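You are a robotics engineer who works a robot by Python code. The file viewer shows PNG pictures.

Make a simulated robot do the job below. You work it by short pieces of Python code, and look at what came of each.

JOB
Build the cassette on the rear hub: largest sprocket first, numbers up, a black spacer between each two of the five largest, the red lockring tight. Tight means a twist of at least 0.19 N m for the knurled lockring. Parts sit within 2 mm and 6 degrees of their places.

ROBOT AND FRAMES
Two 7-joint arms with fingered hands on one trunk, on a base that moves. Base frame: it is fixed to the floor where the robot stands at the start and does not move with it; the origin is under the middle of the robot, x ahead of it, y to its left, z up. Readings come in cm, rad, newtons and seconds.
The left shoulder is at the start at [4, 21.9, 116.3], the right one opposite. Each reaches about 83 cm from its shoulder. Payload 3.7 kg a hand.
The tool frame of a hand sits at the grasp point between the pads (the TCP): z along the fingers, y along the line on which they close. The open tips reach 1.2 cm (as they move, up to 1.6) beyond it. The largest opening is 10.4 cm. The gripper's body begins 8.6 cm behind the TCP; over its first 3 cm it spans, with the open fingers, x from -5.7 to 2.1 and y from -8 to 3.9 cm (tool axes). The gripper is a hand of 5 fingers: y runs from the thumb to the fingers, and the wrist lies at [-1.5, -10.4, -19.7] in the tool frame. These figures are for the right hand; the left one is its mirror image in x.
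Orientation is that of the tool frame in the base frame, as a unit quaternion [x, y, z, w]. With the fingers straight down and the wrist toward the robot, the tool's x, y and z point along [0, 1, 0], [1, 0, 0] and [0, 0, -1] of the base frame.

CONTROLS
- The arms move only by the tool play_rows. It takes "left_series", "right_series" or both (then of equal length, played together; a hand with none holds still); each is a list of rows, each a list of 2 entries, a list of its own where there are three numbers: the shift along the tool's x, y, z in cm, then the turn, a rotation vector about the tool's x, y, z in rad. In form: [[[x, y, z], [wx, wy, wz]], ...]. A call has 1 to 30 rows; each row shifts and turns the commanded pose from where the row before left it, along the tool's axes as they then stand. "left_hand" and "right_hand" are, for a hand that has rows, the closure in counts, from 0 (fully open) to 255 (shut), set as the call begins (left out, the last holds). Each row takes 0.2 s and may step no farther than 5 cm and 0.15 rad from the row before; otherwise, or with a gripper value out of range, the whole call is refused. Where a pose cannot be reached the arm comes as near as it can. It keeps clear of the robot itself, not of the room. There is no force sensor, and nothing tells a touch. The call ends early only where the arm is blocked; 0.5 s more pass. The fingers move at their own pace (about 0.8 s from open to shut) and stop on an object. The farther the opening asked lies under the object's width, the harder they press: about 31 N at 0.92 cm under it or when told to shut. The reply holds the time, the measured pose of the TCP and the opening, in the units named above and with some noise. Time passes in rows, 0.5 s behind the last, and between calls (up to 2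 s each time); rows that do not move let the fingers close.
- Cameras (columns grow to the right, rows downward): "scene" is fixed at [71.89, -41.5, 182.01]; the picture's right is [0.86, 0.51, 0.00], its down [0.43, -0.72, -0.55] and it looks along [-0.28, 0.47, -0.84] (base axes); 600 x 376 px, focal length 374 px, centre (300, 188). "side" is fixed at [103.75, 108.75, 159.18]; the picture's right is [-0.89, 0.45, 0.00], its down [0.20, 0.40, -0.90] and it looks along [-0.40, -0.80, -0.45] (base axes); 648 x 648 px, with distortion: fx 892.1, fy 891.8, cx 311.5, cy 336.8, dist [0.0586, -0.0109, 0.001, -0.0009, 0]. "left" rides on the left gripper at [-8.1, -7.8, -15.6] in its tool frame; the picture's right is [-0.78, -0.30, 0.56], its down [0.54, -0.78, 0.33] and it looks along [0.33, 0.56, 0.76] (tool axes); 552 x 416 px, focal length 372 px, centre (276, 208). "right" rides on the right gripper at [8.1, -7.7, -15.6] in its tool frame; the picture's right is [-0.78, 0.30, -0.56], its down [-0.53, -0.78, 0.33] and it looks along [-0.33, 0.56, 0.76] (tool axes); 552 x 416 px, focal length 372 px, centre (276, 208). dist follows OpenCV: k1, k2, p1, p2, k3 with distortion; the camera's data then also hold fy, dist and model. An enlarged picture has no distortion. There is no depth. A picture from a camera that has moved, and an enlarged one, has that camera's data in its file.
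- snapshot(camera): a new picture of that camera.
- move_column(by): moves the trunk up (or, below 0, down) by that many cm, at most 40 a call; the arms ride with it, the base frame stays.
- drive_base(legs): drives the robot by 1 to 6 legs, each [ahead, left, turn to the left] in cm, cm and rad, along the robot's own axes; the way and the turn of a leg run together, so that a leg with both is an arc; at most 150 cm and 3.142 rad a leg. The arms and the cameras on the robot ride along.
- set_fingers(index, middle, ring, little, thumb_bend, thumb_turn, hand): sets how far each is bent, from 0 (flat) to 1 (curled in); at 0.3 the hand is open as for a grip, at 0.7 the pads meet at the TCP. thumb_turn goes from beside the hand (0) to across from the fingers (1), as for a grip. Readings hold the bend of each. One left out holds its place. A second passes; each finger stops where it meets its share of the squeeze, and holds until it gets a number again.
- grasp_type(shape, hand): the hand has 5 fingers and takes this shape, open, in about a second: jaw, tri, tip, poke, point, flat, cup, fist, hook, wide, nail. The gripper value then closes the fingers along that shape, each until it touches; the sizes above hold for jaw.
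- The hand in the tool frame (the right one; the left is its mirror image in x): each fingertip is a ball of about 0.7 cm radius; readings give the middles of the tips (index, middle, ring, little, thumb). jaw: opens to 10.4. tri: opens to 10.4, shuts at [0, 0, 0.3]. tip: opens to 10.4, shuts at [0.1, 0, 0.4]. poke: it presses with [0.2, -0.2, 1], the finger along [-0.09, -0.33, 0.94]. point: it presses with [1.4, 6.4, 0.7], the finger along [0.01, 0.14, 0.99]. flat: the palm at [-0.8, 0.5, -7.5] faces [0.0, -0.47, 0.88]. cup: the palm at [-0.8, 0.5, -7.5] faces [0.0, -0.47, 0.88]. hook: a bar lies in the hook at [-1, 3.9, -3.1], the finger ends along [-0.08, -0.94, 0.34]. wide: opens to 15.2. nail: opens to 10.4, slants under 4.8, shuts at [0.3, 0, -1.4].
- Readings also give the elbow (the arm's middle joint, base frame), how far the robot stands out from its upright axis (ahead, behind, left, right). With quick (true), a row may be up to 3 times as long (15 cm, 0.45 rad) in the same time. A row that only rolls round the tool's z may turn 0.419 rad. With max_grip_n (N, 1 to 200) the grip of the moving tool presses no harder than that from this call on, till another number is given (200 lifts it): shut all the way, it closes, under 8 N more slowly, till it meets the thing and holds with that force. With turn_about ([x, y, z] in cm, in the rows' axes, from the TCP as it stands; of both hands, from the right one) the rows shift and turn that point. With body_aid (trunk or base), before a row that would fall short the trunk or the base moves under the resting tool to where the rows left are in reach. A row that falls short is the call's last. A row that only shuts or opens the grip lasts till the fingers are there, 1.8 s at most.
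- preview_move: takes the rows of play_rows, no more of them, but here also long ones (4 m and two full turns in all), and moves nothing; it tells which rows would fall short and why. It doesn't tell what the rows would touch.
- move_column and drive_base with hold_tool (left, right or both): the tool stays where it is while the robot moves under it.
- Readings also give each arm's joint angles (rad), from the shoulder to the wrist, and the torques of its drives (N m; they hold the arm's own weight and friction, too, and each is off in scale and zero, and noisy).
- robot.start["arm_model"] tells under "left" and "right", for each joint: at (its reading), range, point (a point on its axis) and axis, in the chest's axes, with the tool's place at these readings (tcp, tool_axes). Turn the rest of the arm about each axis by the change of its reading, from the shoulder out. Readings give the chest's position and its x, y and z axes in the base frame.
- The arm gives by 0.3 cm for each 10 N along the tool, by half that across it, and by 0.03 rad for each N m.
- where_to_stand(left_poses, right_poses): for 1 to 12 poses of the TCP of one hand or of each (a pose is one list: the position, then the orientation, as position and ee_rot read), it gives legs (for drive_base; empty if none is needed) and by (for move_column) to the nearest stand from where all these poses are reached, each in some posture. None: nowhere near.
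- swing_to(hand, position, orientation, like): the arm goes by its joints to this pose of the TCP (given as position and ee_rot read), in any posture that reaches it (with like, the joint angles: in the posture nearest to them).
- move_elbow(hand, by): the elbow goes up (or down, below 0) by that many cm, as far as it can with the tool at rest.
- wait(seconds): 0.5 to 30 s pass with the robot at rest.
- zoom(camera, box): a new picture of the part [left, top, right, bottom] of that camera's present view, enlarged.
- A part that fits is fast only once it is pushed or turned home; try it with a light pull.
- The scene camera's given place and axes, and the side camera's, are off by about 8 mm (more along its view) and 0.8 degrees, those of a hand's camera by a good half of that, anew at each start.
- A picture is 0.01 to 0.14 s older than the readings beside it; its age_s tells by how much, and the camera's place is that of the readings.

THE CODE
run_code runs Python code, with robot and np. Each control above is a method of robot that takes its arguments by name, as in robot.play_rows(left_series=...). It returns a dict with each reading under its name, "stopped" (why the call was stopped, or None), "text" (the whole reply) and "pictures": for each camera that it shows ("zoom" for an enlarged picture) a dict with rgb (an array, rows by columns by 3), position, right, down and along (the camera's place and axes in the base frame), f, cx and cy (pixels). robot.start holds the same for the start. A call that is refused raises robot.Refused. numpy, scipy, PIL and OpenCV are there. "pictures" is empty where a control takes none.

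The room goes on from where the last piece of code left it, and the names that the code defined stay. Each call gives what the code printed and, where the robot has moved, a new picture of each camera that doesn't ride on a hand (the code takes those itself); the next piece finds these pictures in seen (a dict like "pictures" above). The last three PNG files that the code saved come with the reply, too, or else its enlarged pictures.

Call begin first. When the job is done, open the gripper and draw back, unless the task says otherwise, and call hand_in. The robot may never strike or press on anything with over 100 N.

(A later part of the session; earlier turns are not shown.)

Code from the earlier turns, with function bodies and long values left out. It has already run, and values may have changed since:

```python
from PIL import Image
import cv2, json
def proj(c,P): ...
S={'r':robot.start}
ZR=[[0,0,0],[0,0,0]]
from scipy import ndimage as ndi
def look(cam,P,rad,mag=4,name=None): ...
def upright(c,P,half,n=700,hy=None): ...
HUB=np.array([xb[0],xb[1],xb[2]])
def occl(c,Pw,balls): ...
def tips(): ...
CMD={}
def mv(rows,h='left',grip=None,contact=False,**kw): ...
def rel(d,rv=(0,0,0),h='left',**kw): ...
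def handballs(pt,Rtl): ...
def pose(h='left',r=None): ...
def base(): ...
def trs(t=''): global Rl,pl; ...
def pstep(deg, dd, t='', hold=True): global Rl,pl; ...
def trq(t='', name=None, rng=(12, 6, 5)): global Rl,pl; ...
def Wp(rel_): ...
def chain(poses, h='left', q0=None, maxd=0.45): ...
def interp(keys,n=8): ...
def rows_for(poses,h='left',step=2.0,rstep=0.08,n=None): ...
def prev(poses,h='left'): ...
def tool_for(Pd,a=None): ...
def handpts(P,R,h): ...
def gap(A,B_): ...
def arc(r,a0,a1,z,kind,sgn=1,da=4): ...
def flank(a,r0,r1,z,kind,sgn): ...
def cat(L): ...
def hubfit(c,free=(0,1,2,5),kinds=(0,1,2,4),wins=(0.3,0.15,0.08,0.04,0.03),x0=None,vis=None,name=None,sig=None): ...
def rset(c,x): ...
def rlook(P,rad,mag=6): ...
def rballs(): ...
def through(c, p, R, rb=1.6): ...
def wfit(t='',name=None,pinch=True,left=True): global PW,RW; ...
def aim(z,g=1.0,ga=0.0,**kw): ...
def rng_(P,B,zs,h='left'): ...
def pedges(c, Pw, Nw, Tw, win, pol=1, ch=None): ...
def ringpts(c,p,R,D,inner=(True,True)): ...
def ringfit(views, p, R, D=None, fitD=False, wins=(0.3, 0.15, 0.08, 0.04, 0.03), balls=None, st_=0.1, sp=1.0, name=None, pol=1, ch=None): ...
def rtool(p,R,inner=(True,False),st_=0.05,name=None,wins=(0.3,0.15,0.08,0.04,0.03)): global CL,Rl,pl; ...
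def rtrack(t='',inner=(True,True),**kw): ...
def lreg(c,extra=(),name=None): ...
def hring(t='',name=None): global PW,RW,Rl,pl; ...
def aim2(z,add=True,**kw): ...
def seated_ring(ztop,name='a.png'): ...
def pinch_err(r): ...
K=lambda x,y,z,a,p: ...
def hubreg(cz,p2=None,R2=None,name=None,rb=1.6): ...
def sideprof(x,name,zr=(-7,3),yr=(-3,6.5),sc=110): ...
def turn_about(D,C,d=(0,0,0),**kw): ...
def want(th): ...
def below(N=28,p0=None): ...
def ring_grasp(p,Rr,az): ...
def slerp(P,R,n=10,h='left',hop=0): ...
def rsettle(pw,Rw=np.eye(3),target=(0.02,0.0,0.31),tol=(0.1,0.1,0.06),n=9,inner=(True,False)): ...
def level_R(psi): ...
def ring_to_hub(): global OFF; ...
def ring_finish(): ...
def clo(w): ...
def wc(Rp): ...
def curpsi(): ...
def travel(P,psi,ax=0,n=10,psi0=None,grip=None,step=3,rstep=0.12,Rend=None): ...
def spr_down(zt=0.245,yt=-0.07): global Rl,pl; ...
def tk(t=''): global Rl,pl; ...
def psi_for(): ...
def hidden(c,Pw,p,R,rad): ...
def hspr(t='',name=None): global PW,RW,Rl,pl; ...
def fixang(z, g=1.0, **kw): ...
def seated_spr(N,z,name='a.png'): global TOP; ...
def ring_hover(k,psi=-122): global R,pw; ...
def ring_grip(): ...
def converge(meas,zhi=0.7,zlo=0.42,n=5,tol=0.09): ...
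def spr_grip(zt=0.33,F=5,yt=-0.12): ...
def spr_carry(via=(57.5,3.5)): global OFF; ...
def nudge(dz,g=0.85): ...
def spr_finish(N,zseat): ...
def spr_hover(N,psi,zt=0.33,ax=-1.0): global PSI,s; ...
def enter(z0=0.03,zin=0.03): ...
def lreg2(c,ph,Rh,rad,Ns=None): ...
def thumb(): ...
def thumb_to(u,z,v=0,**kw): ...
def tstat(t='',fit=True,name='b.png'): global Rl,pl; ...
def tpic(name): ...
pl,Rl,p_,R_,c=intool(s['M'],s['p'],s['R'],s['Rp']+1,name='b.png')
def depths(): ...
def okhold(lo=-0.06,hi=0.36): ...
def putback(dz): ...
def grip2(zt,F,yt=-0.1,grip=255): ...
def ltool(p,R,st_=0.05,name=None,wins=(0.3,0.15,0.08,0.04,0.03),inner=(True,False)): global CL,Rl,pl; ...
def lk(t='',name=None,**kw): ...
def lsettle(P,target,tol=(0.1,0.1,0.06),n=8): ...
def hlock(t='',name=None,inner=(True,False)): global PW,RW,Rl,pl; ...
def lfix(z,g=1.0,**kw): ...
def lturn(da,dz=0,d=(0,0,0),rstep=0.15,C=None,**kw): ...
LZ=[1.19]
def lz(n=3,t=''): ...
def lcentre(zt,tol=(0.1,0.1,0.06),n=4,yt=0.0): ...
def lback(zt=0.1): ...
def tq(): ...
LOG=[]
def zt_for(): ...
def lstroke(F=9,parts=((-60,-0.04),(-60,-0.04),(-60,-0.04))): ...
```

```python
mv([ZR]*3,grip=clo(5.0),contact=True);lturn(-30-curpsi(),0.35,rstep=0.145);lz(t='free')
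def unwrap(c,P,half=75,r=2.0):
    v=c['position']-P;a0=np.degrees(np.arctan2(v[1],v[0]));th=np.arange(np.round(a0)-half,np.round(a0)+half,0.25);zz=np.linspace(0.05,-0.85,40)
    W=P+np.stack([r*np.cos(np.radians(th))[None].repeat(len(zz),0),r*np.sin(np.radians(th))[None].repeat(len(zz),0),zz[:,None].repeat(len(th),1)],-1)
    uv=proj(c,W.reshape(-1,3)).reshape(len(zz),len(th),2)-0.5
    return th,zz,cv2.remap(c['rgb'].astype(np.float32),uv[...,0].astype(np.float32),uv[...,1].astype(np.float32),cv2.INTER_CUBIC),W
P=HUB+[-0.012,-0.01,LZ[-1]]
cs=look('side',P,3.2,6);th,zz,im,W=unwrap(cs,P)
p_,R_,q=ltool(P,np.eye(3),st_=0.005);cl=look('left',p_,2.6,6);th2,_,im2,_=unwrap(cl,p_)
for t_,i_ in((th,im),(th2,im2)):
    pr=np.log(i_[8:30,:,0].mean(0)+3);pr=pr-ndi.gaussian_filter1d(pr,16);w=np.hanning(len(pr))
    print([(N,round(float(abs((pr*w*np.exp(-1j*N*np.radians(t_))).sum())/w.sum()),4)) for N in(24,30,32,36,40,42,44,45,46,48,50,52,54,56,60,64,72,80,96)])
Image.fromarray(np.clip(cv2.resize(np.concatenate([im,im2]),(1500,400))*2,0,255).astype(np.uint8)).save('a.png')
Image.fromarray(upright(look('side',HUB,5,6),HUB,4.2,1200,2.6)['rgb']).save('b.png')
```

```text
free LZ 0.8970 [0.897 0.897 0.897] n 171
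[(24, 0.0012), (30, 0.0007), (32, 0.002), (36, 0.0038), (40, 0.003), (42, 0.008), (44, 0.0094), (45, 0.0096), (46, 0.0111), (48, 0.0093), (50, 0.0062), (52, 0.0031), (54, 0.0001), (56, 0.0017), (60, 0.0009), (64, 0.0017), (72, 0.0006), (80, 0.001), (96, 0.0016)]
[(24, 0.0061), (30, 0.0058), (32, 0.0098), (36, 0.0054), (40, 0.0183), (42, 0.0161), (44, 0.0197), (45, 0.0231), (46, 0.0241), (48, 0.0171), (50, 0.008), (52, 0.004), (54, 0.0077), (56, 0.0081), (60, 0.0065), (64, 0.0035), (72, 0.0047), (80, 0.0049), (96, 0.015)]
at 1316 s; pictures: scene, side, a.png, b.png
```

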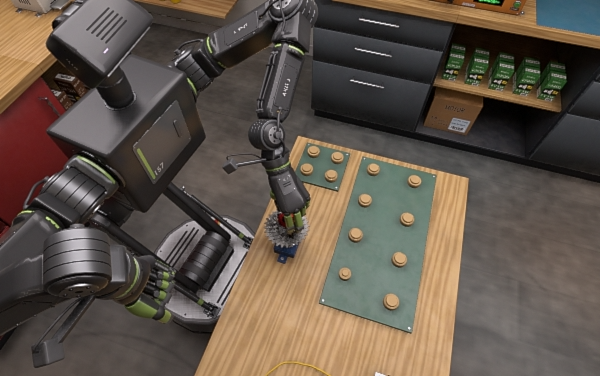

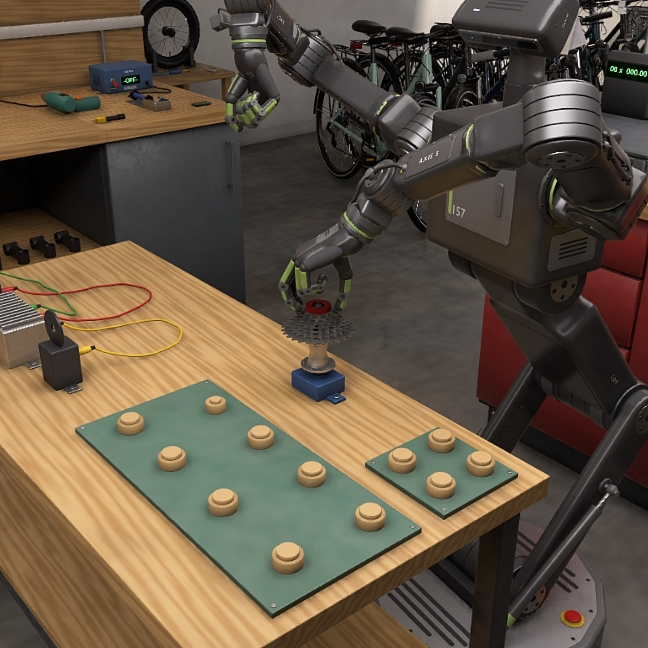

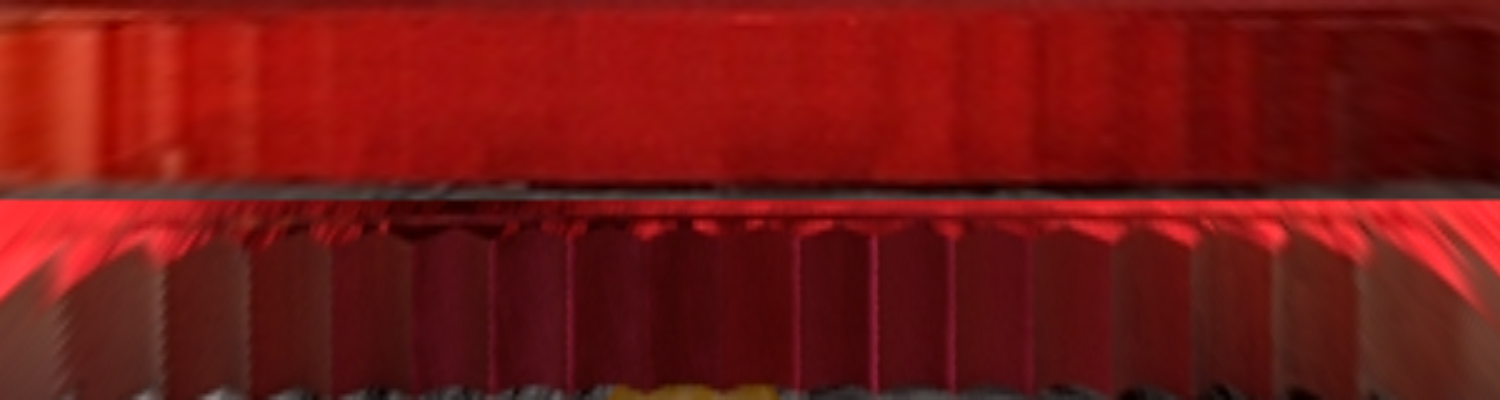

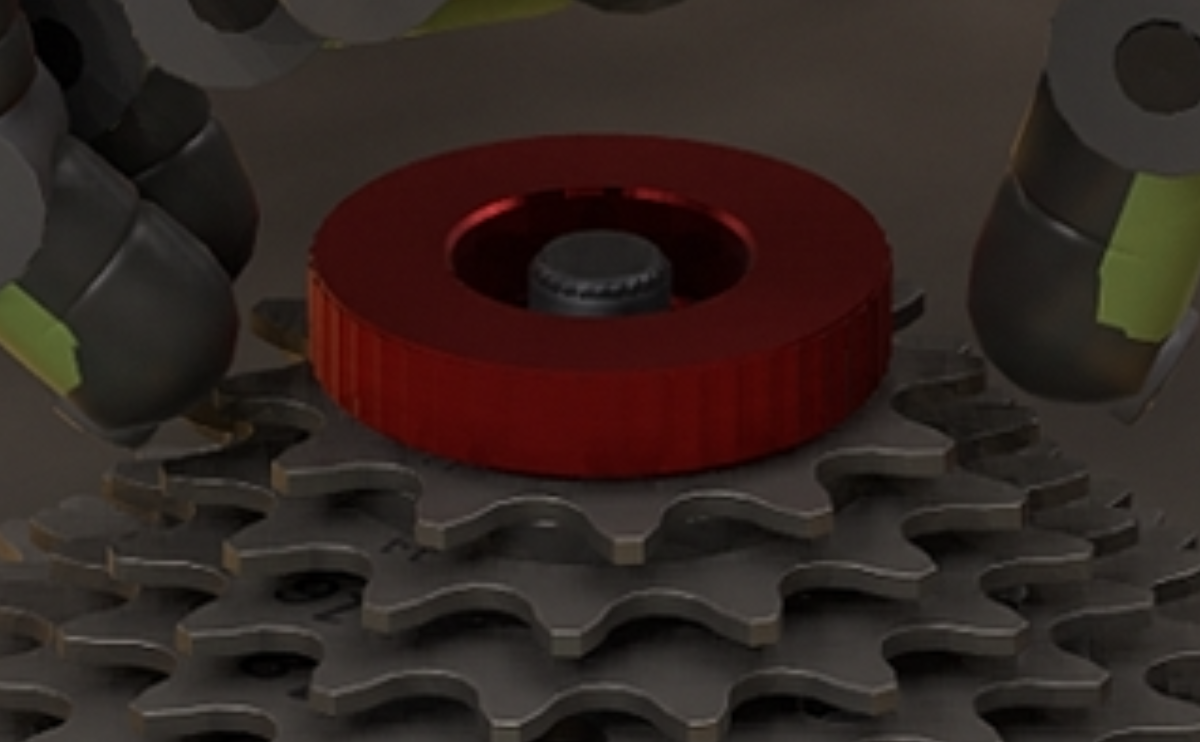

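```python
def zt_for(): return 1.17-LZ[-1]
P4=((-45,-0.02),)*4
lturn(45-curpsi(),-0.1,rstep=0.145);lcentre(zt_for())
ok=lstroke(F=8,parts=P4)
if ok:
    lback(zt_for());ok=lstroke(F=8,parts=P4)
```

```text
c [ 0.05 -0.11  0.12] [-0.22  0.39] 0.85
  c [-0.03  0.02  0.37] [-0.16  0.5 ] 0.91
  c [-0.03 -0.14  0.33] [-0.26  0.5 ] 0.87
  c [-0.01 -0.05  0.24] [-0.12  0.47] 0.86
closed tool [0.06 0.08 0.37] [0.25 0.11] depth [ 0.18 -0.04 -0.02] w 2.74 | world [ 46.17  -6.14 100.52] [-0.55  0.17] q 0.94
psi -0 tool [ 0.21 -0.08  0.33] [0.1  0.57] depth [ 0.14  0.05 -0.  ] w 2.78 | world [ 46.13  -6.24 100.5 ] [0.03 0.47] q 0.91
 LZ 0.8827 [0.883] n 98
   adv 0.014 tq [-0.9   0.    0.12]
psi -45 tool [0.25 0.05 0.41] [-0.56  0.49] depth [-0.03  0.06 -0.22] w 2.87 | world [ 46.22  -6.18 100.49] [-0.23  0.36] q 0.99
 LZ 0.8689 [0.869] n 118
   adv 0.014 tq [-0.37  0.37  0.12]
psi -90 tool [ 0.14 -0.04  0.33] [0.24 0.52] depth [ 0.13  0.05 -0.02] w 2.88 | world [ 46.23  -6.17 100.51] [0.79 0.35] q 0.89
 LZ 0.8550 [0.855] n 73
   adv 0.014 tq [0.38 0.28 0.03]
psi -135 tool [0.16 0.03 0.42] [-0.44  0.61] depth [ 0.03 -0.05 -0.16] w 2.89 | world [ 46.27  -6.15 100.46] [0.1  0.15] q 0.96
 LZ 0.8446 [0.845] n 75
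   adv 0.010 tq [ 0.4   0.32 -0.01]
free LZ 0.8485 [0.849 0.848 0.849] n 173
  c [ 0.11 -0.09  0.19] [-0.26  0.46] 0.87
  c [ 0.05 -0.05  0.29] [-0.27  0.5 ] 0.87
closed tool [0.12 0.04 0.37] [0.06 0.17] depth [ 0.01 -0.01 -0.09] w 3.07 | world [ 46.12  -6.26 100.58] [-0.44  0.15] q 0.93
psi -0 tool [0.06 0.06 0.43] [0.16 0.21] depth [-0.03 -0.1  -0.02] w 2.77 | world [ 46.17  -6.11 100.56] [-0.1   0.66] q 0.95
 LZ 0.8359 [0.836] n 94
   adv 0.013 tq [-0.47 -0.55 -0.1 ]
psi -45 tool [ 0.33 -0.03  0.47] [-0.62  0.31] depth [-0.03 -0.15 -0.18] w 2.86 | world [ 46.18  -6.11 100.47] [-0.42  0.54] q 0.89
 LZ 0.8252 [0.825] n 119
   adv 0.011 tq [-0.94 -0.09 -0.06]
psi -90 tool [0.52 0.01 0.43] [0.28 0.33] depth [ 0.01 -0.11 -0.07] w 2.61 | world [ 46.14  -6.14 100.48] [0.89 0.63] q 0.93
 LZ 0.8133 [0.813] n 89
   adv 0.012 tq [-1.24  0.77 -0.12]
psi -135 tool [0.51 0.09 0.55] [-0.53  0.99] depth [-0.2  -0.04 -0.26] w 2.53 | world [ 46.2   -6.22 100.39] [0.07 0.25] q 0.94
 LZ 0.8054 [0.805] n 76
   adv 0.008 tq [-0.46  1.22 -0.26]
at 1356 s; pictures: scene, side, a.png
```

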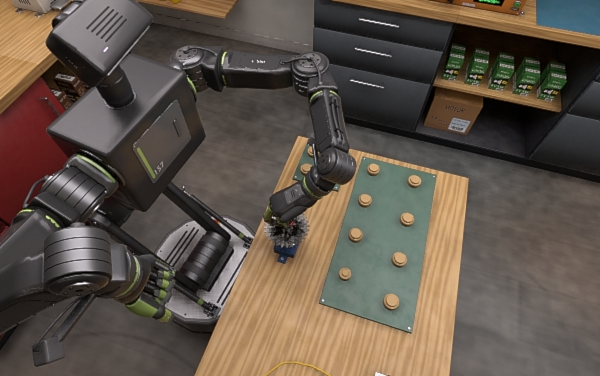

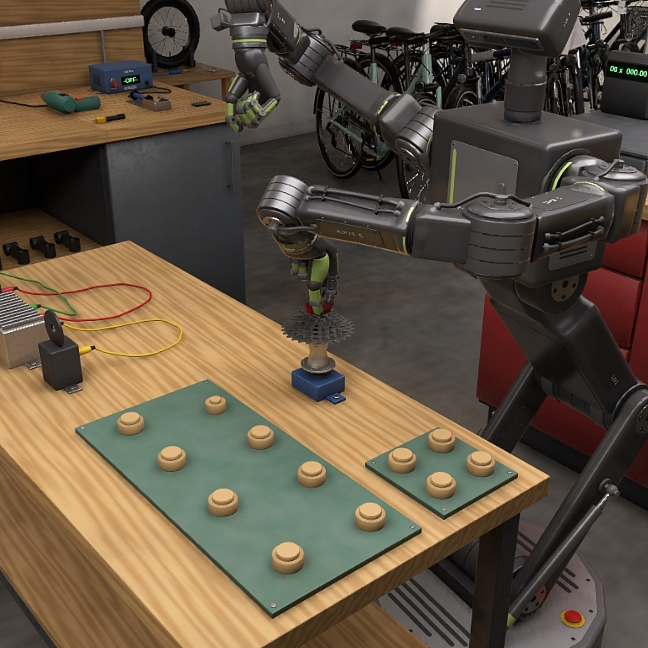

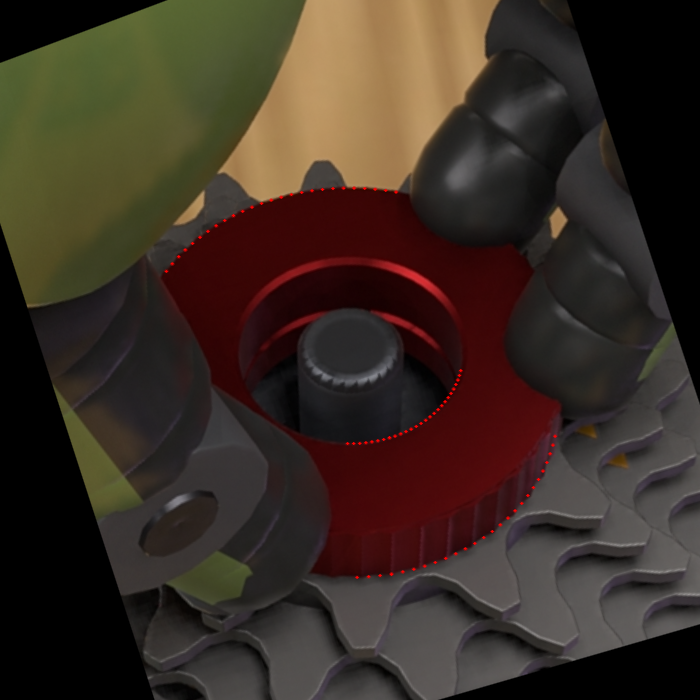

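```python
print(tips(),S['r']['left_joint angles'],tq())
mv([ZR]*3,grip=clo(5.2),contact=True);lk('open');print(tq());rel([0,0,0.5],contact=True);lturn(-30-curpsi(),0.0,rstep=0.145);lz(t='free');lk('free');print(tq())
def knurl(cam='side',N=48,half=60):
    P=HUB+[-0.012,-0.01,LZ[-1]]
    if cam=='left': P,_,_=ltool(P,np.eye(3),st_=0.005)
    c=look(cam,P,2.6 if cam=='left' else 3.2,6);th,zz,im,W=unwrap(c,P,half,2.03)
    vis=occl(c,W[20],handballs(*pose()))
    pr=np.log(im[12:30].mean(0)+6);g=np.sqrt((ndi.gaussian_filter1d(pr,1.5,axis=0,order=1)**2).sum(1));g=np.minimum(g,np.percentile(g,92));g=g-ndi.gaussian_filter1d(g,15)
    w=np.hanning(len(g))**0.5*vis;z=(g*w*np.exp(1j*N*np.radians(th))).sum()
    return np.degrees(np.angle(z))/N,abs(z)/(np.abs(g)*w).sum()
for N in(44,45,46,47,48,50): print(N,np.round(knurl('side',N),2),np.round(knurl('left',N),2))
Image.fromarray(upright(look('side',HUB,5,6),HUB,4.2,1200,2.6)['rgb']).save('b.png')
Image.fromarray(look('left',HUB,3.6,5)['rgb']).save('a.png')
```

```text
[[-0.93  1.73  0.33]
 [ 0.91  2.43  0.48]
 [ 2.44 -0.4  -6.52]
 [ 3.72 -0.46 -7.09]
 [-0.47 -1.8   0.22]] [1.663, 0.328, -1.6, 1.363, 2.316, -1.487, -1.424] [12.51 -1.75  2.46 -0.45 -0.46  1.22 -0.26]
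open tool [0.27 0.07 0.02] [-0.27  1.02] depth [0.39 0.4  0.38] w 5.15 | world [ 46.44  -6.21 100.47] [0.15 0.07] q 0.86
[ 1.775e+01  2.900e-01  4.700e+00 -5.500e-01  1.150e+00  1.000e-02
  9.000e-02]
free LZ 0.8061 [0.806 0.806 0.806] n 173
free tool [0.41 0.33 1.12] [3.7 4.5] depth [-0.75 -0.86 -0.51] w 5.15 | world [46.88 -6.01 99.87] [5.39 1.66] q 0.35
[13.68  0.18  3.79 -2.17 -0.61  0.14  0.04]
44 [0.59 0.12] [-3.62  0.15]
45 [2.76 0.21] [1.7 0.3]
46 [-3.22  0.32] [-1.66  0.47]
47 [-1.55  0.4 ] [2.69 0.56]
48 [-0.51  0.41] [-0.65  0.54]
50 [3.04 0.1 ] [0.24 0.33]
at 1361 s; pictures: scene, side, b.png, a.png
```

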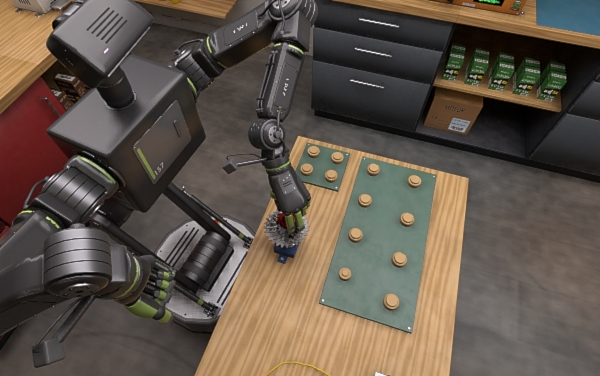

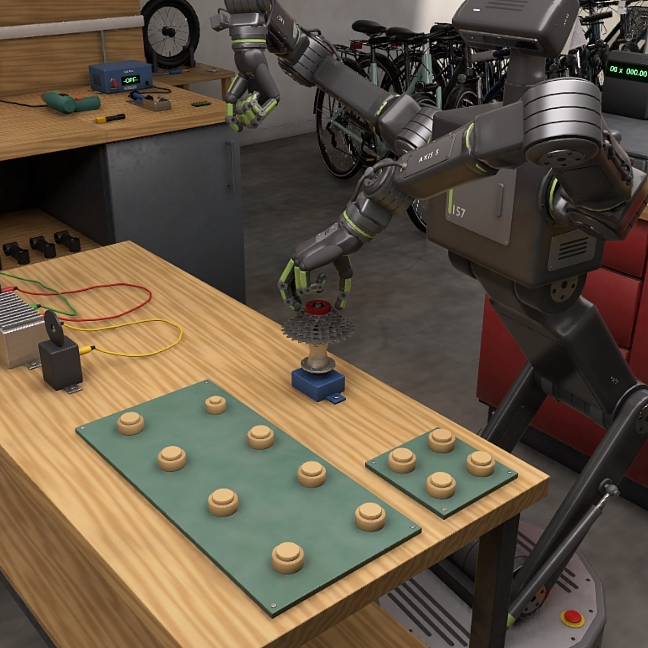

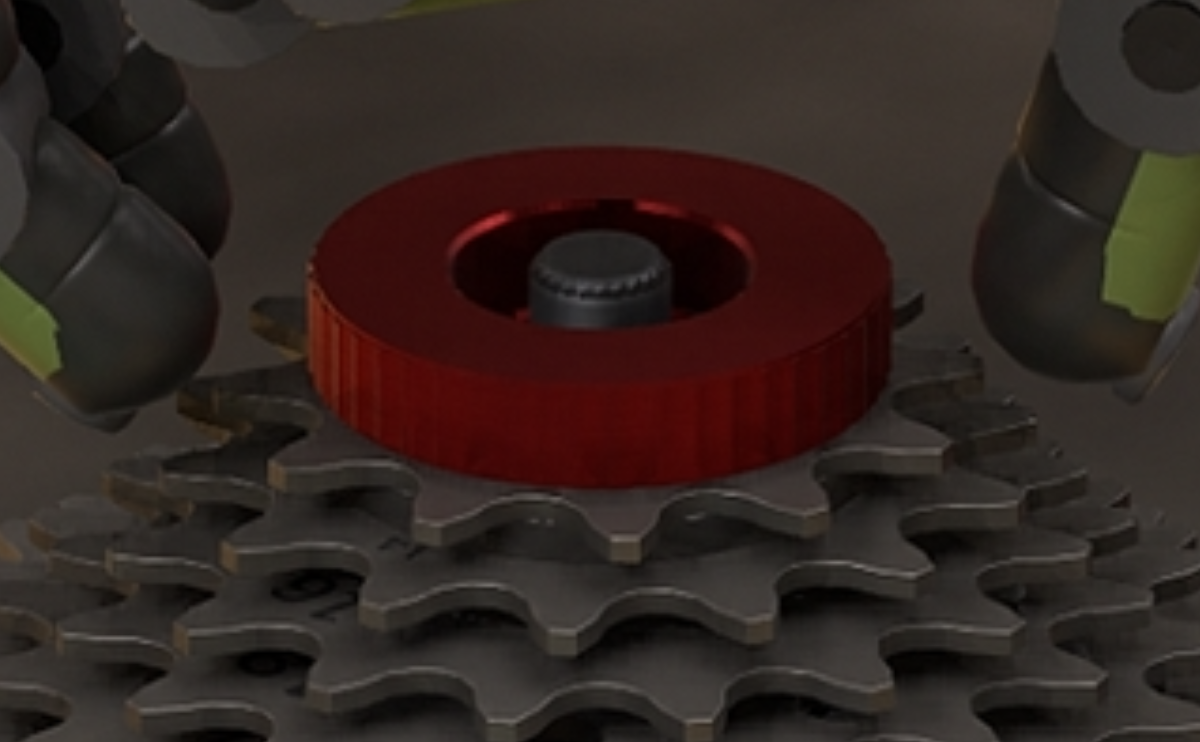

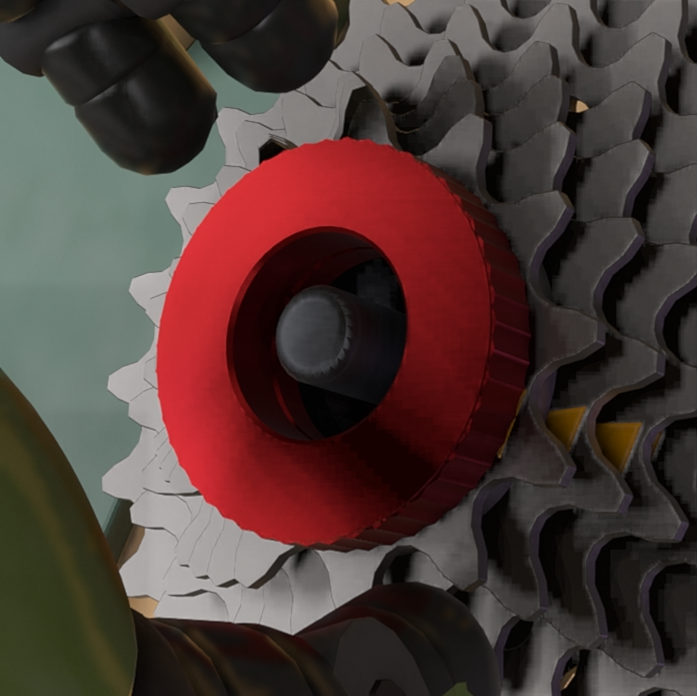

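```python
def lk2():
    global pl,Rl
    p_,R_,q=ltool(HUB+[0,0,LZ[-1]],np.eye(3),st_=0.005);return q
KN=dict(ph=None,tot=0.)
def kupd():
    a,qa=knurl('side');b,qb=knurl('left');z=qa**2*np.exp(48j*np.radians(a))+qb**2*np.exp(48j*np.radians(b));ph=np.degrees(np.angle(z))/48
    d=0 if KN['ph'] is None else ((KN['ph']-ph+0.8)%7.5)-0.8
    KN['ph']=ph;KN['tot']+=d;return d,(a,qa,b,qb)
def tstep(da,dz=0,rstep=0.06,d=(0,0,0),**kw):
    lturn(da,dz,d=d,rstep=rstep,**kw);d,k=kupd();t=tq();tp=tips()
    print('psi %6.1f'%curpsi(),'adv %5.2f tot %6.1f'%(d,KN['tot']),np.round(k,1),'tq',t[4:],'tool',pl.round(2),'w',S['r']['left_width'],'tipx',tp[[0,1,4],0],'dep',depths().round(2));return d
lturn(15-curpsi(),0,rstep=0.145);lcentre(0.40,tol=(0.08,0.08,0.06));print(tq())
mv([ZR]*4,grip=255,contact=True,max_grip_n=10);lk2();kupd();print(tq(),pl)
slip=0
for i in range(12):
    d=tstep(-6);slip=slip+1 if d<2.5 else 0
    if slip>=3: break
lz();lk('end',name='a.png')
```

```text
c [ 0.   -0.11  0.57] [-0.47  0.83] 0.85
  c [ 0.03 -0.15  0.44] [-0.46  0.76] 0.83
  c [0.11 0.07 0.42] [-0.43  0.75] 0.83
  c [ 0.05 -0.    0.39] [-0.41  0.68] 0.81
[13.22  1.69  3.12 -2.23 -1.04 -0.26  0.12]
[11.    2.1   1.77 -1.31 -0.37 -0.45  0.03] [0.17739543 0.02129155 0.55971674]
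psi    9.0 adv  4.44 tot    4.4 [-0.5  0.3 -0.8  0.5] tq [ 0.22 -0.37 -0.1 ] tool [0.11 0.02 0.77] w 2.81 tipx [-1.01  0.91 -0.13] dep [-0.36 -0.43 -0.48]
psi    3.0 adv -0.02 tot    4.4 [ 0.2  0.3 -1.   0.5] tq [ 0.55 -0.35 -0.22] tool [0.13 0.06 0.79] w 2.53 tipx [-0.96  0.91  0.02] dep [-0.28 -0.45 -0.54]
psi   -3.0 adv  6.10 tot   10.5 [1.  0.3 0.6 0.5] tq [ 0.31 -0.62 -0.2 ] tool [0.11 0.04 0.79] w 2.49 tipx [-0.96  0.91 -0.03] dep [-0.27 -0.44 -0.49]
psi   -9.0 adv  6.20 tot   16.7 [2.2 0.2 2.  0.5] tq [ 0.14 -0.38 -0.16] tool [0.14 0.05 0.83] w 2.46 tipx [-1.    0.91  0.08] dep [-0.29 -0.49 -0.59]
psi  -15.0 adv  5.99 tot   22.7 [-3.6  0.3  3.4  0.5] tq [-0.05 -0.52 -0.21] tool [0.12 0.04 0.78] w 2.46 tipx [-1.04  0.91  0.08] dep [-0.26 -0.45 -0.54]
psi  -21.0 adv  6.43 tot   29.1 [-2.7  0.4 -3.   0.5] tq [ 0.16 -0.32 -0.13] tool [0.15 0.07 0.83] w 2.46 tipx [-1.04  0.91  0.08] dep [-0.31 -0.5  -0.6 ]
psi  -27.0 adv  6.65 tot   35.8 [-2.   0.4 -2.1  0.5] tq [-0.08 -0.11 -0.11] tool [0.17 0.04 0.79] w 2.45 tipx [-0.98  0.91  0.1 ] dep [-0.3  -0.46 -0.55]
psi  -33.0 adv  5.73 tot   41.5 [ 0.2  0.3 -0.4  0.5] tq [ 0.15 -0.09 -0.1 ] tool [0.2  0.07 0.84] w 2.45 tipx [-0.98  0.91  0.1 ] dep [-0.35 -0.51 -0.59]
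psi  -39.0 adv  6.53 tot   48.1 [1.2 0.3 0.6 0.5] tq [-0.06  0.02 -0.04] tool [0.22 0.05 0.83] w 2.47 tipx [-0.98  0.91  0.1 ] dep [-0.34 -0.49 -0.59]
psi  -45.0 adv  6.00 tot   54.1 [2.1 0.3 2.2 0.5] tq [-0.28  0.1  -0.04] tool [0.21 0.03 0.83] w 2.46 tipx [-0.98  0.91  0.11] dep [-0.34 -0.5  -0.49]
psi  -51.0 adv  6.05 tot   60.1 [-3.5  0.3  3.5  0.5] tq [-0.14  0.02 -0.06] tool [0.23 0.05 0.85] w 2.43 tipx [-0.98  0.91  0.11] dep [-0.37 -0.52 -0.52]
psi  -57.0 adv  6.30 tot   66.4 [-2.1  0.3 -2.9  0.5] tq [-0.06 -0.15 -0.07] tool [0.25 0.05 0.86] w 2.43 tipx [-0.98  0.91  0.07] dep [-0.38 -0.53 -0.54]
 LZ 0.7879 [0.788 0.788 0.788] n 106
end tool [0.26 0.05 0.87] [-0.64  0.53] depth [-0.37 -0.53 -0.56] w 2.43 | world [ 46.21  -6.15 100.43] [-0.21  0.56] q 0.83
at 1376 s; pictures: scene, side, a.png
```

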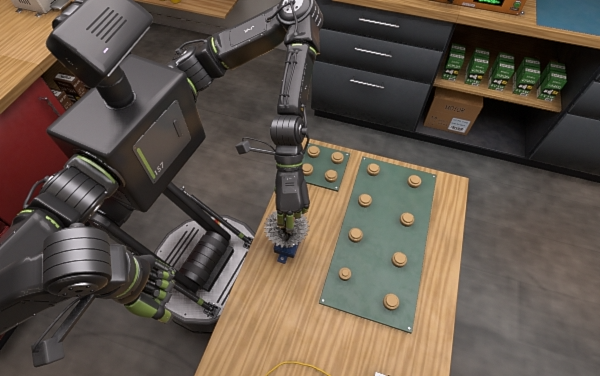

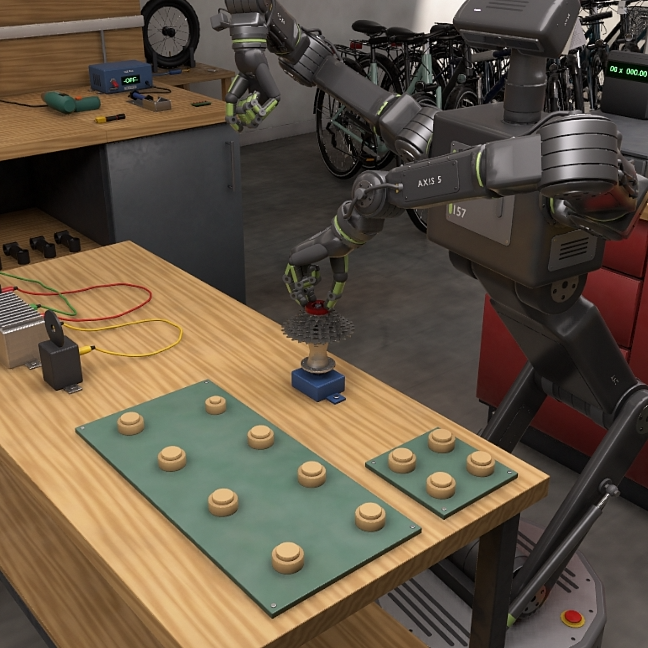

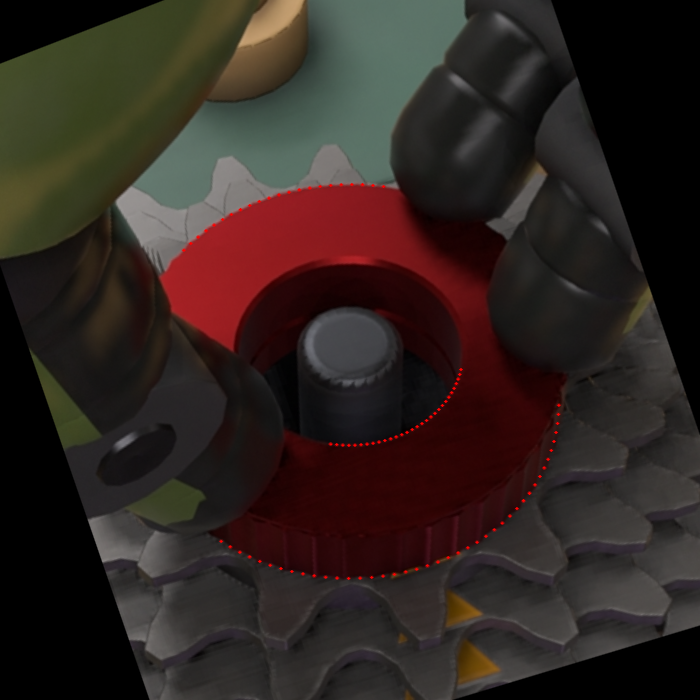

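```python
slip=0
for i in range(13):
    d=tstep(-6);slip=slip+1 if d<2.5 else 0
    if slip>=3 or S['r']['left_width']<2.0: break
lz();lk('end',name='a.png')
```

```text
psi  -63.0 adv -0.78 tot   65.6 [-1.5  0.4 -2.1  0.5] tq [0.27 0.03 0.01] tool [0.27 0.05 0.84] w 2.46 tipx [-0.89  0.91  0.22] dep [-0.28 -0.52 -0.6 ]
psi  -69.0 adv  5.47 tot   71.1 [ 0.7  0.3 -0.   0.5] tq [-0.21 -0.06 -0.07] tool [0.27 0.04 0.88] w 2.46 tipx [-0.98  0.91  0.11] dep [-0.4  -0.55 -0.62]
psi  -75.0 adv  5.65 tot   76.7 [2.3 0.3 1.9 0.5] tq [-0.32  0.13 -0.09] tool [0.26 0.03 0.87] w 2.46 tipx [-0.98  0.91  0.11] dep [-0.4  -0.55 -0.61]
psi  -81.0 adv  5.95 tot   82.7 [3.7 0.4 3.5 0.5] tq [-0.37 -0.04 -0.1 ] tool [0.26 0.05 0.89] w 2.45 tipx [-0.98  0.91  0.11] dep [-0.41 -0.57 -0.63]
psi  -87.0 adv  6.15 tot   88.8 [-2.6  0.4 -2.6  0.5] tq [-0.42  0.25 -0.07] tool [0.28 0.08 0.92] w 2.45 tipx [-0.98  0.91  0.11] dep [-0.45 -0.59 -0.66]
psi  -93.0 adv  6.19 tot   95.0 [-1.3  0.5 -1.3  0.6] tq [ 0.13  0.15 -0.02] tool [0.3  0.05 0.91] w 2.45 tipx [-0.98  0.91  0.19] dep [-0.44 -0.59 -0.62]
psi  -99.0 adv  6.18 tot  101.2 [-0.   0.5  0.1  0.6] tq [ 0.32 -0.07  0.  ] tool [0.3  0.04 0.92] w 2.45 tipx [-0.84  0.91  0.19] dep [-0.35 -0.59 -0.62]
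psi -105.0 adv  6.04 tot  107.2 [1.  0.4 1.7 0.6] tq [ 0.26  0.15 -0.05] tool [0.28 0.01 0.88] w 2.42 tipx [-0.85  0.91  0.19] dep [-0.33 -0.57 -0.59]
psi -111.0 adv  5.55 tot  112.8 [3.4 0.3 3.5 0.5] tq [ 0.   -0.04 -0.03] tool [0.28 0.02 0.89] w 2.42 tipx [-0.94  0.91  0.19] dep [-0.34 -0.56 -0.59]
psi -117.0 adv  6.13 tot  118.9 [-2.8  0.3 -2.6  0.6] tq [ 0.6   0.31 -0.02] tool [0.29 0.02 0.88] w 2.42 tipx [-0.91  0.91  0.19] dep [-0.46 -0.56 -0.59]
psi -123.0 adv  5.40 tot  124.3 [-0.5  0.3 -0.6  0.5] tq [-0.16 -0.13  0.  ] tool [0.25 0.02 0.89] w 2.42 tipx [-1.05  0.91  0.06] dep [-0.33 -0.57 -0.61]
psi -129.0 adv  6.16 tot  130.5 [1.  0.4 0.6 0.5] tq [0.5  0.17 0.  ] tool [0.28 0.01 0.88] w 2.42 tipx [-0.89  0.91  0.06] dep [-0.34 -0.56 -0.61]
psi -135.0 adv  5.88 tot  136.4 [1.5 0.2 2.5 0.6] tq [ 0.41  0.18 -0.03] tool [ 0.27 -0.02  0.88] w 2.38 tipx [-0.88  0.91  0.06] dep [-0.41 -0.56 -0.61]
 LZ 0.7675 [0.767 0.767 0.768] n 96
end tool [0.3  0.01 0.94] [-0.61  0.81] depth [-0.47 -0.61 -0.68] w 2.38 | world [ 46.35  -6.28 100.35] [-0.19  0.55] q 0.91
at 1385 s; pictures: scene, side, a.png
```

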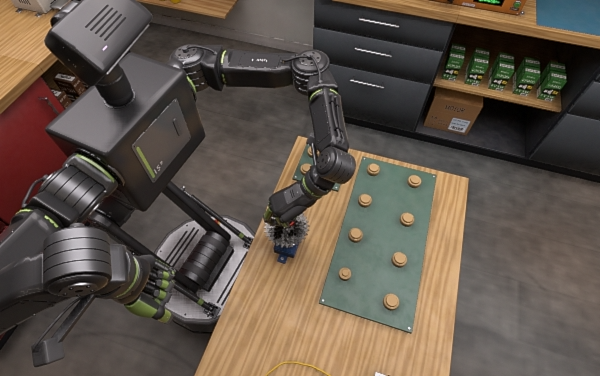

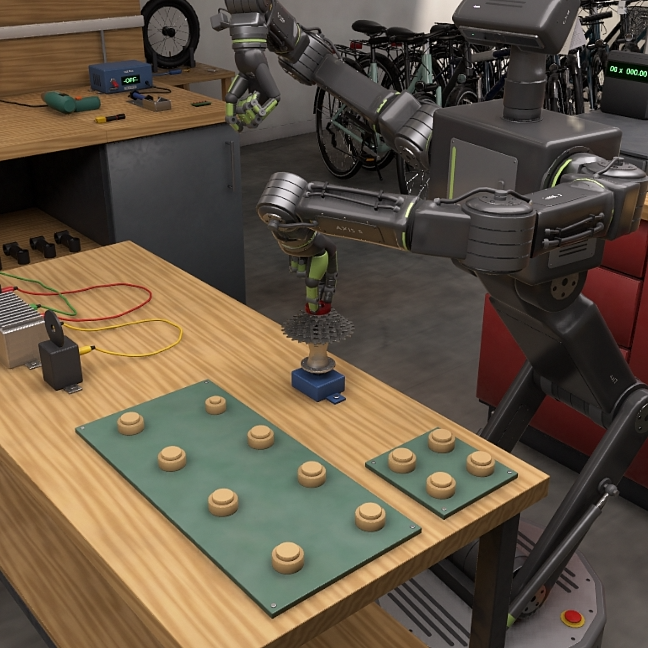

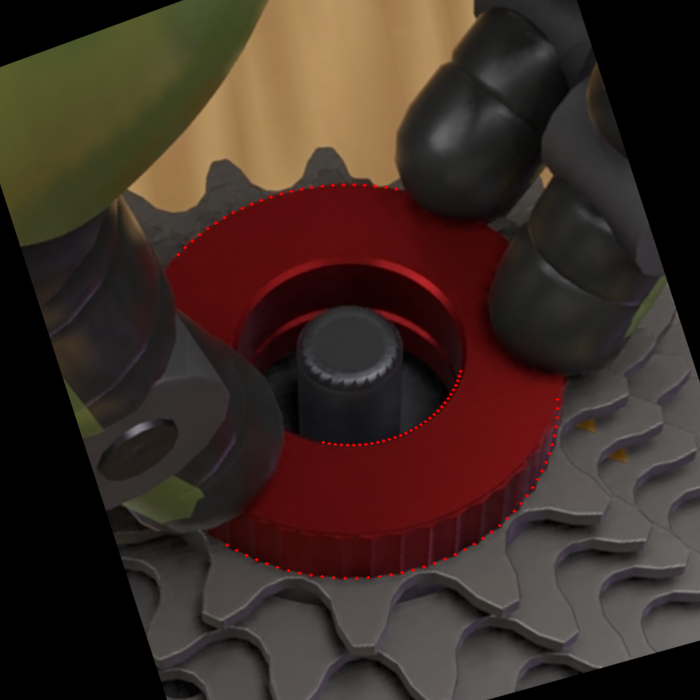

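```python
def regrip(psi,zt,F):
    rel([0,0,0.5],contact=True,grip=clo(5.0));mv([ZR]*2,contact=True)
    lturn(-30-curpsi(),0.1,rstep=0.145);lz(t='free');lk2();print('knurl',kupd())
    lturn(psi-curpsi(),0,rstep=0.145);lcentre(zt,tol=(0.08,0.08,0.06));print(tq())
    mv([ZR]*4,grip=255,contact=True,max_grip_n=F);lk2();print('closed',kupd()[0],tq(),pl.round(2),S['r']['left_width'])
regrip(39,0.45,8)
slip=0
for i in range(28):
    d=tstep(-6.0);slip=slip+1 if d<2.5 else 0
    if slip>=3 or S['r']['left_width']<2.0: break
lz();lk('end',name='a.png')
```

```text
free LZ 0.7679 [0.768 0.768 0.768] n 172
knurl (np.float64(0.13739493078220866), (np.float64(1.961156026143347), np.float64(0.2659736527192025), np.float64(2.3141117885768776), np.float64(0.5100788848192745)))
  c [ 0.02 -0.08  0.91] [-0.07  0.36] 0.89
  c [ 0.1  -0.07  0.62] [-0.2   0.35] 0.88
  c [-0.05  0.02  0.55] [-0.07  0.3 ] 0.87
  c [0.08 0.02 0.54] [-0.08  0.3 ] 0.85
  c [ 0.01 -0.02  0.5 ] [-0.14  0.35] 0.89
[13.45  2.75  2.98 -2.37 -0.91 -0.38  0.13]
closed 2.6234820566309276 [12.5   3.12  2.71 -1.87 -0.3  -0.25  0.02] [ 0.05 -0.02  0.57] 2.98
psi   33.0 adv  2.29 tot  141.4 [-1.4  0.3 -3.   0.5] tq [-0.2  -0.15  0.01] tool [-0.03 -0.02  0.59] w 2.96 tipx [-0.89  0.91 -0.18] dep [-0.15 -0.18 -0.28]
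psi   27.0 adv -0.64 tot  140.8 [-0.8  0.2 -2.1  0.5] tq [-0.09 -0.25 -0.05] tool [-0.   -0.01  0.59] w 2.96 tipx [-0.89  0.91 -0.09] dep [-0.15 -0.18 -0.27]
psi   21.0 adv  5.70 tot  146.5 [-0.1  0.5 -0.3  0.4] tq [ 0.02 -0.25 -0.07] tool [0.   0.01 0.62] w 2.95 tipx [-0.89  0.91 -0.09] dep [-0.18 -0.21 -0.3 ]
psi   15.0 adv  5.87 tot  152.4 [1.4 0.4 1.3 0.4] tq [-0.13 -0.11 -0.08] tool [-0.01  0.03  0.62] w 2.95 tipx [-0.89  0.91 -0.09] dep [-0.19 -0.22 -0.29]
psi    9.0 adv  6.35 tot  158.7 [2.6 0.3 2.5 0.5] tq [-0.37 -0.36 -0.11] tool [0.01 0.   0.61] w 2.85 tipx [-0.89  0.91 -0.04] dep [-0.18 -0.21 -0.2 ]
psi    3.0 adv  5.92 tot  164.6 [-2.9  0.3 -3.7  0.4] tq [-0.05 -0.11 -0.06] tool [0.01 0.01 0.61] w 2.89 tipx [-0.89  0.91 -0.04] dep [-0.19 -0.21 -0.19]
psi   -3.0 adv  5.17 tot  169.8 [-0.1  0.3 -1.5  0.5] tq [-0.13  0.   -0.06] tool [-0.    0.01  0.59] w 2.91 tipx [-0.89  0.91 -0.02] dep [-0.15 -0.18 -0.35]
psi   -9.0 adv -0.49 tot  169.3 [-0.6  0.3 -0.6  0.5] tq [ 0.21  0.39 -0.01] tool [-0.    0.04  0.57] w 2.92 tipx [-0.89  0.91 -0.02] dep [-0.13 -0.17 -0.26]
psi  -15.0 adv  3.10 tot  172.4 [-3.5  0.3 -3.7  0.5] tq [ 0.57  0.1  -0.06] tool [-0.    0.08  0.71] w 2.8 tipx [-0.87  0.88 -0.1 ] dep [-0.35 -0.28 -0.48]
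psi  -21.0 adv  3.60 tot  176.0 [0.8 0.3 0.  0.5] tq [0.17 0.28 0.01] tool [-0.    0.06  0.76] w 2.71 tipx [-0.76  0.88 -0.1 ] dep [-0.33 -0.35 -0.53]
psi  -27.0 adv  5.87 tot  181.9 [1.7 0.2 1.9 0.5] tq [0.29 0.55 0.07] tool [0.03 0.06 0.79] w 2.69 tipx [-0.76  0.88 -0.1 ] dep [-0.36 -0.38 -0.56]
psi  -33.0 adv  4.88 tot  186.8 [-2.6  0.4 -3.3  0.5] tq [ 0.26  0.04 -0.05] tool [0.05 0.05 0.8 ] w 2.69 tipx [-0.77  0.88 -0.1 ] dep [-0.41 -0.39 -0.57]
psi  -39.0 adv  5.67 tot  192.4 [-1.   0.4 -1.3  0.5] tq [0.46 0.28 0.  ] tool [0.07 0.01 0.79] w 2.68 tipx [-0.77  0.88 -0.1 ] dep [-0.39 -0.38 -0.57]
psi  -45.0 adv  5.29 tot  197.7 [1.  0.3 1.  0.5] tq [ 0.19  0.25 -0.05] tool [0.06 0.02 0.81] w 2.62 tipx [-0.77  0.88 -0.21] dep [-0.42 -0.41 -0.53]
psi  -51.0 adv  5.96 tot  203.7 [2.6 0.3 2.5 0.5] tq [ 0.44  0.09 -0.01] tool [0.08 0.05 0.84] w 2.62 tipx [-0.77  0.88 -0.21] dep [-0.45 -0.44 -0.57]
psi  -57.0 adv  5.05 tot  208.7 [-2.4  0.3 -2.5  0.5] tq [ 0.33  0.02 -0.02] tool [ 0.09 -0.05  0.85] w 2.63 tipx [-0.78  0.94 -0.08] dep [-0.46 -0.43 -0.56]
psi  -63.0 adv -0.06 tot  208.7 [-2.4  0.4 -2.5  0.5] tq [ 0.6  -0.12  0.04] tool [ 0.11 -0.09  0.87] w 2.63 tipx [-0.82  0.94 -0.29] dep [-0.63 -0.45 -0.64]
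psi  -69.0 adv  0.14 tot  208.8 [-2.7  0.4 -2.5  0.6] tq [ 0.65 -0.56 -0.1 ] tool [ 0.1  -0.09  0.91] w 2.63 tipx [-0.82  0.94 -0.45] dep [-0.68 -0.5  -0.54]
psi  -75.0 adv -0.34 tot  208.5 [-2.1  0.3 -2.3  0.5] tq [-0.24 -0.1  -0.02] tool [ 0.29 -0.05  0.89] w 2.62 tipx [-0.82  0.94 -0.2 ] dep [-0.65 -0.48 -0.63]
 LZ 0.7436 [0.744 0.743 0.743] n 100
end tool [ 0.3  -0.04  0.91] [-0.23  1.34] depth [-0.66 -0.49 -0.66] w 2.62 | world [ 46.21  -6.2  100.38] [-0.12  0.31] q 0.91
at 1411 s; pictures: scene, side, a.png
```

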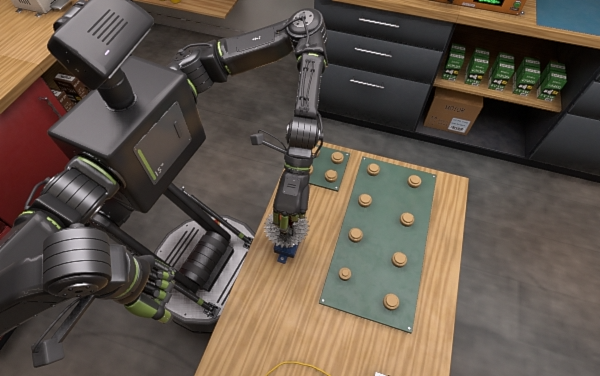

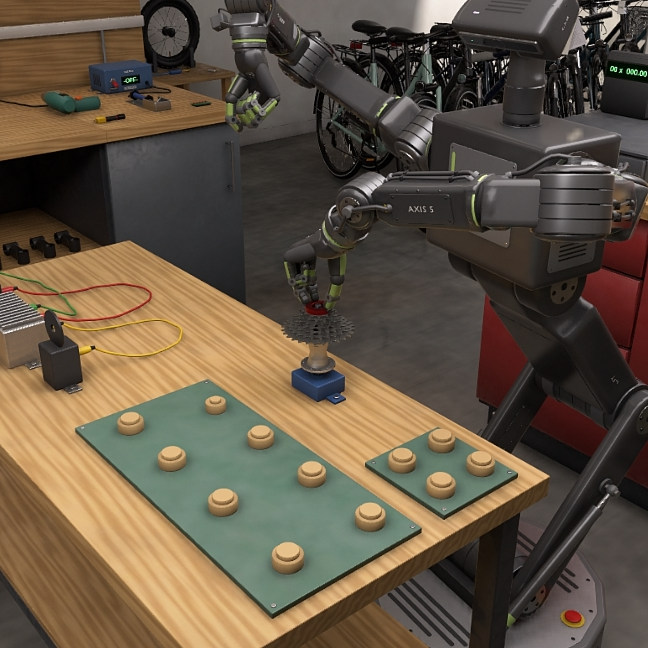

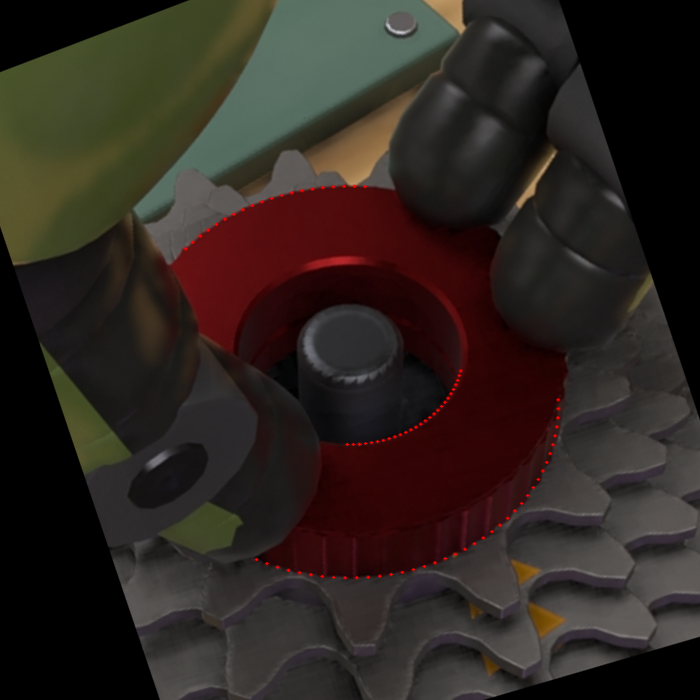

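```python
regrip(10,0.45,8)
KN['tot']=0
rel([0,0,-0.4],contact=True,grip=255,max_grip_n=16);mv([ZR]*2,contact=True);lk2();print('16N',kupd()[0],tq(),pl.round(2),S['r']['left_width'],depths().round(2))
for i in range(6):
    d=tstep(-6.0,rstep=0.11)
    if S['r']['left_width']<1.9: break
lz();lk('end',name='a.png')
Image.fromarray(upright(look('side',HUB,5,6),HUB,4.2,1200,2.6)['rgb']).save('b.png')
```

```text
free LZ 0.7455 [0.745 0.745 0.746] n 168
knurl (np.float64(0.46503413944039673), (np.float64(-2.398784372497967), np.float64(0.21273300626186917), np.float64(-2.753913184235833), np.float64(0.5199374636317562)))
  c [0.09 0.12 1.15] [-1.03  0.77] 0.85
  c [ 0.01 -0.04  0.52] [-0.95  0.64] 0.85
  c [0.1  0.06 0.49] [-0.87  0.74] 0.88
[12.79  2.64  3.11 -2.16 -1.11 -0.25  0.11]
closed 6.621816586647271 [ 9.6   1.59  1.04 -0.96  0.68 -0.24 -0.11] [0.15 0.11 0.71] 2.74
16N 0.15595534913965547 [ 7.23  0.13  0.24 -0.26  0.74  0.1  -0.09] [0.13 0.08 0.8 ] 2.66 [-0.41 -0.47 -0.56]
psi    4.0 adv  0.29 tot    0.4 [-2.4  0.4 -2.2  0.5] tq [ 0.27  0.1  -0.15] tool [0.01 0.06 0.79] w 2.71 tipx [-0.85  0.88 -0.31] dep [-0.39 -0.4  -0.57]
psi   -2.0 adv  0.18 tot    0.6 [-2.3  0.4 -2.5  0.5] tq [ 0.45  0.51 -0.21] tool [-0.06  0.03  0.76] w 2.72 tipx [-0.76  0.88 -0.55] dep [-0.32 -0.38 -0.52]
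psi   -8.0 adv  0.42 tot    1.0 [-2.4  0.4 -3.1  0.6] tq [ 0.56  0.59 -0.31] tool [-0.13  0.01  0.75] w 2.71 tipx [-0.76  0.87 -0.69] dep [-0.3  -0.41 -0.5 ]
psi  -14.0 adv -0.72 tot    0.3 [-2.5  0.3 -2.1  0.6] tq [ 0.72  0.76 -0.32] tool [-0.22 -0.03  0.77] w 2.66 tipx [-0.75  0.99 -0.91] dep [-0.37 -0.58 -0.48]
psi  -20.0 adv  0.41 tot    0.7 [-2.2  0.2 -2.6  0.5] tq [ 0.61  0.92 -0.24] tool [-0.23 -0.1   0.78] w 2.66 tipx [-0.67  1.01 -1.09] dep [-0.45 -0.56 -0.51]
psi  -26.0 adv  0.18 tot    0.9 [-2.5  0.3 -2.8  0.6] tq [ 0.47  0.92 -0.23] tool [-0.28 -0.1   0.77] w 2.57 tipx [-0.83  0.92 -1.17] dep [-0.45 -0.58 -0.4 ]
 LZ 0.7438 [0.744 0.744 0.744] n 119
end tool [-0.28 -0.09  0.78] [-0.9   1.58] depth [-0.46 -0.59 -0.42] w 2.57 | world [ 46.24  -6.29 100.31] [-0.02  0.03] q 0.87
at 1424 s; pictures: scene, side, a.png, b.png
```

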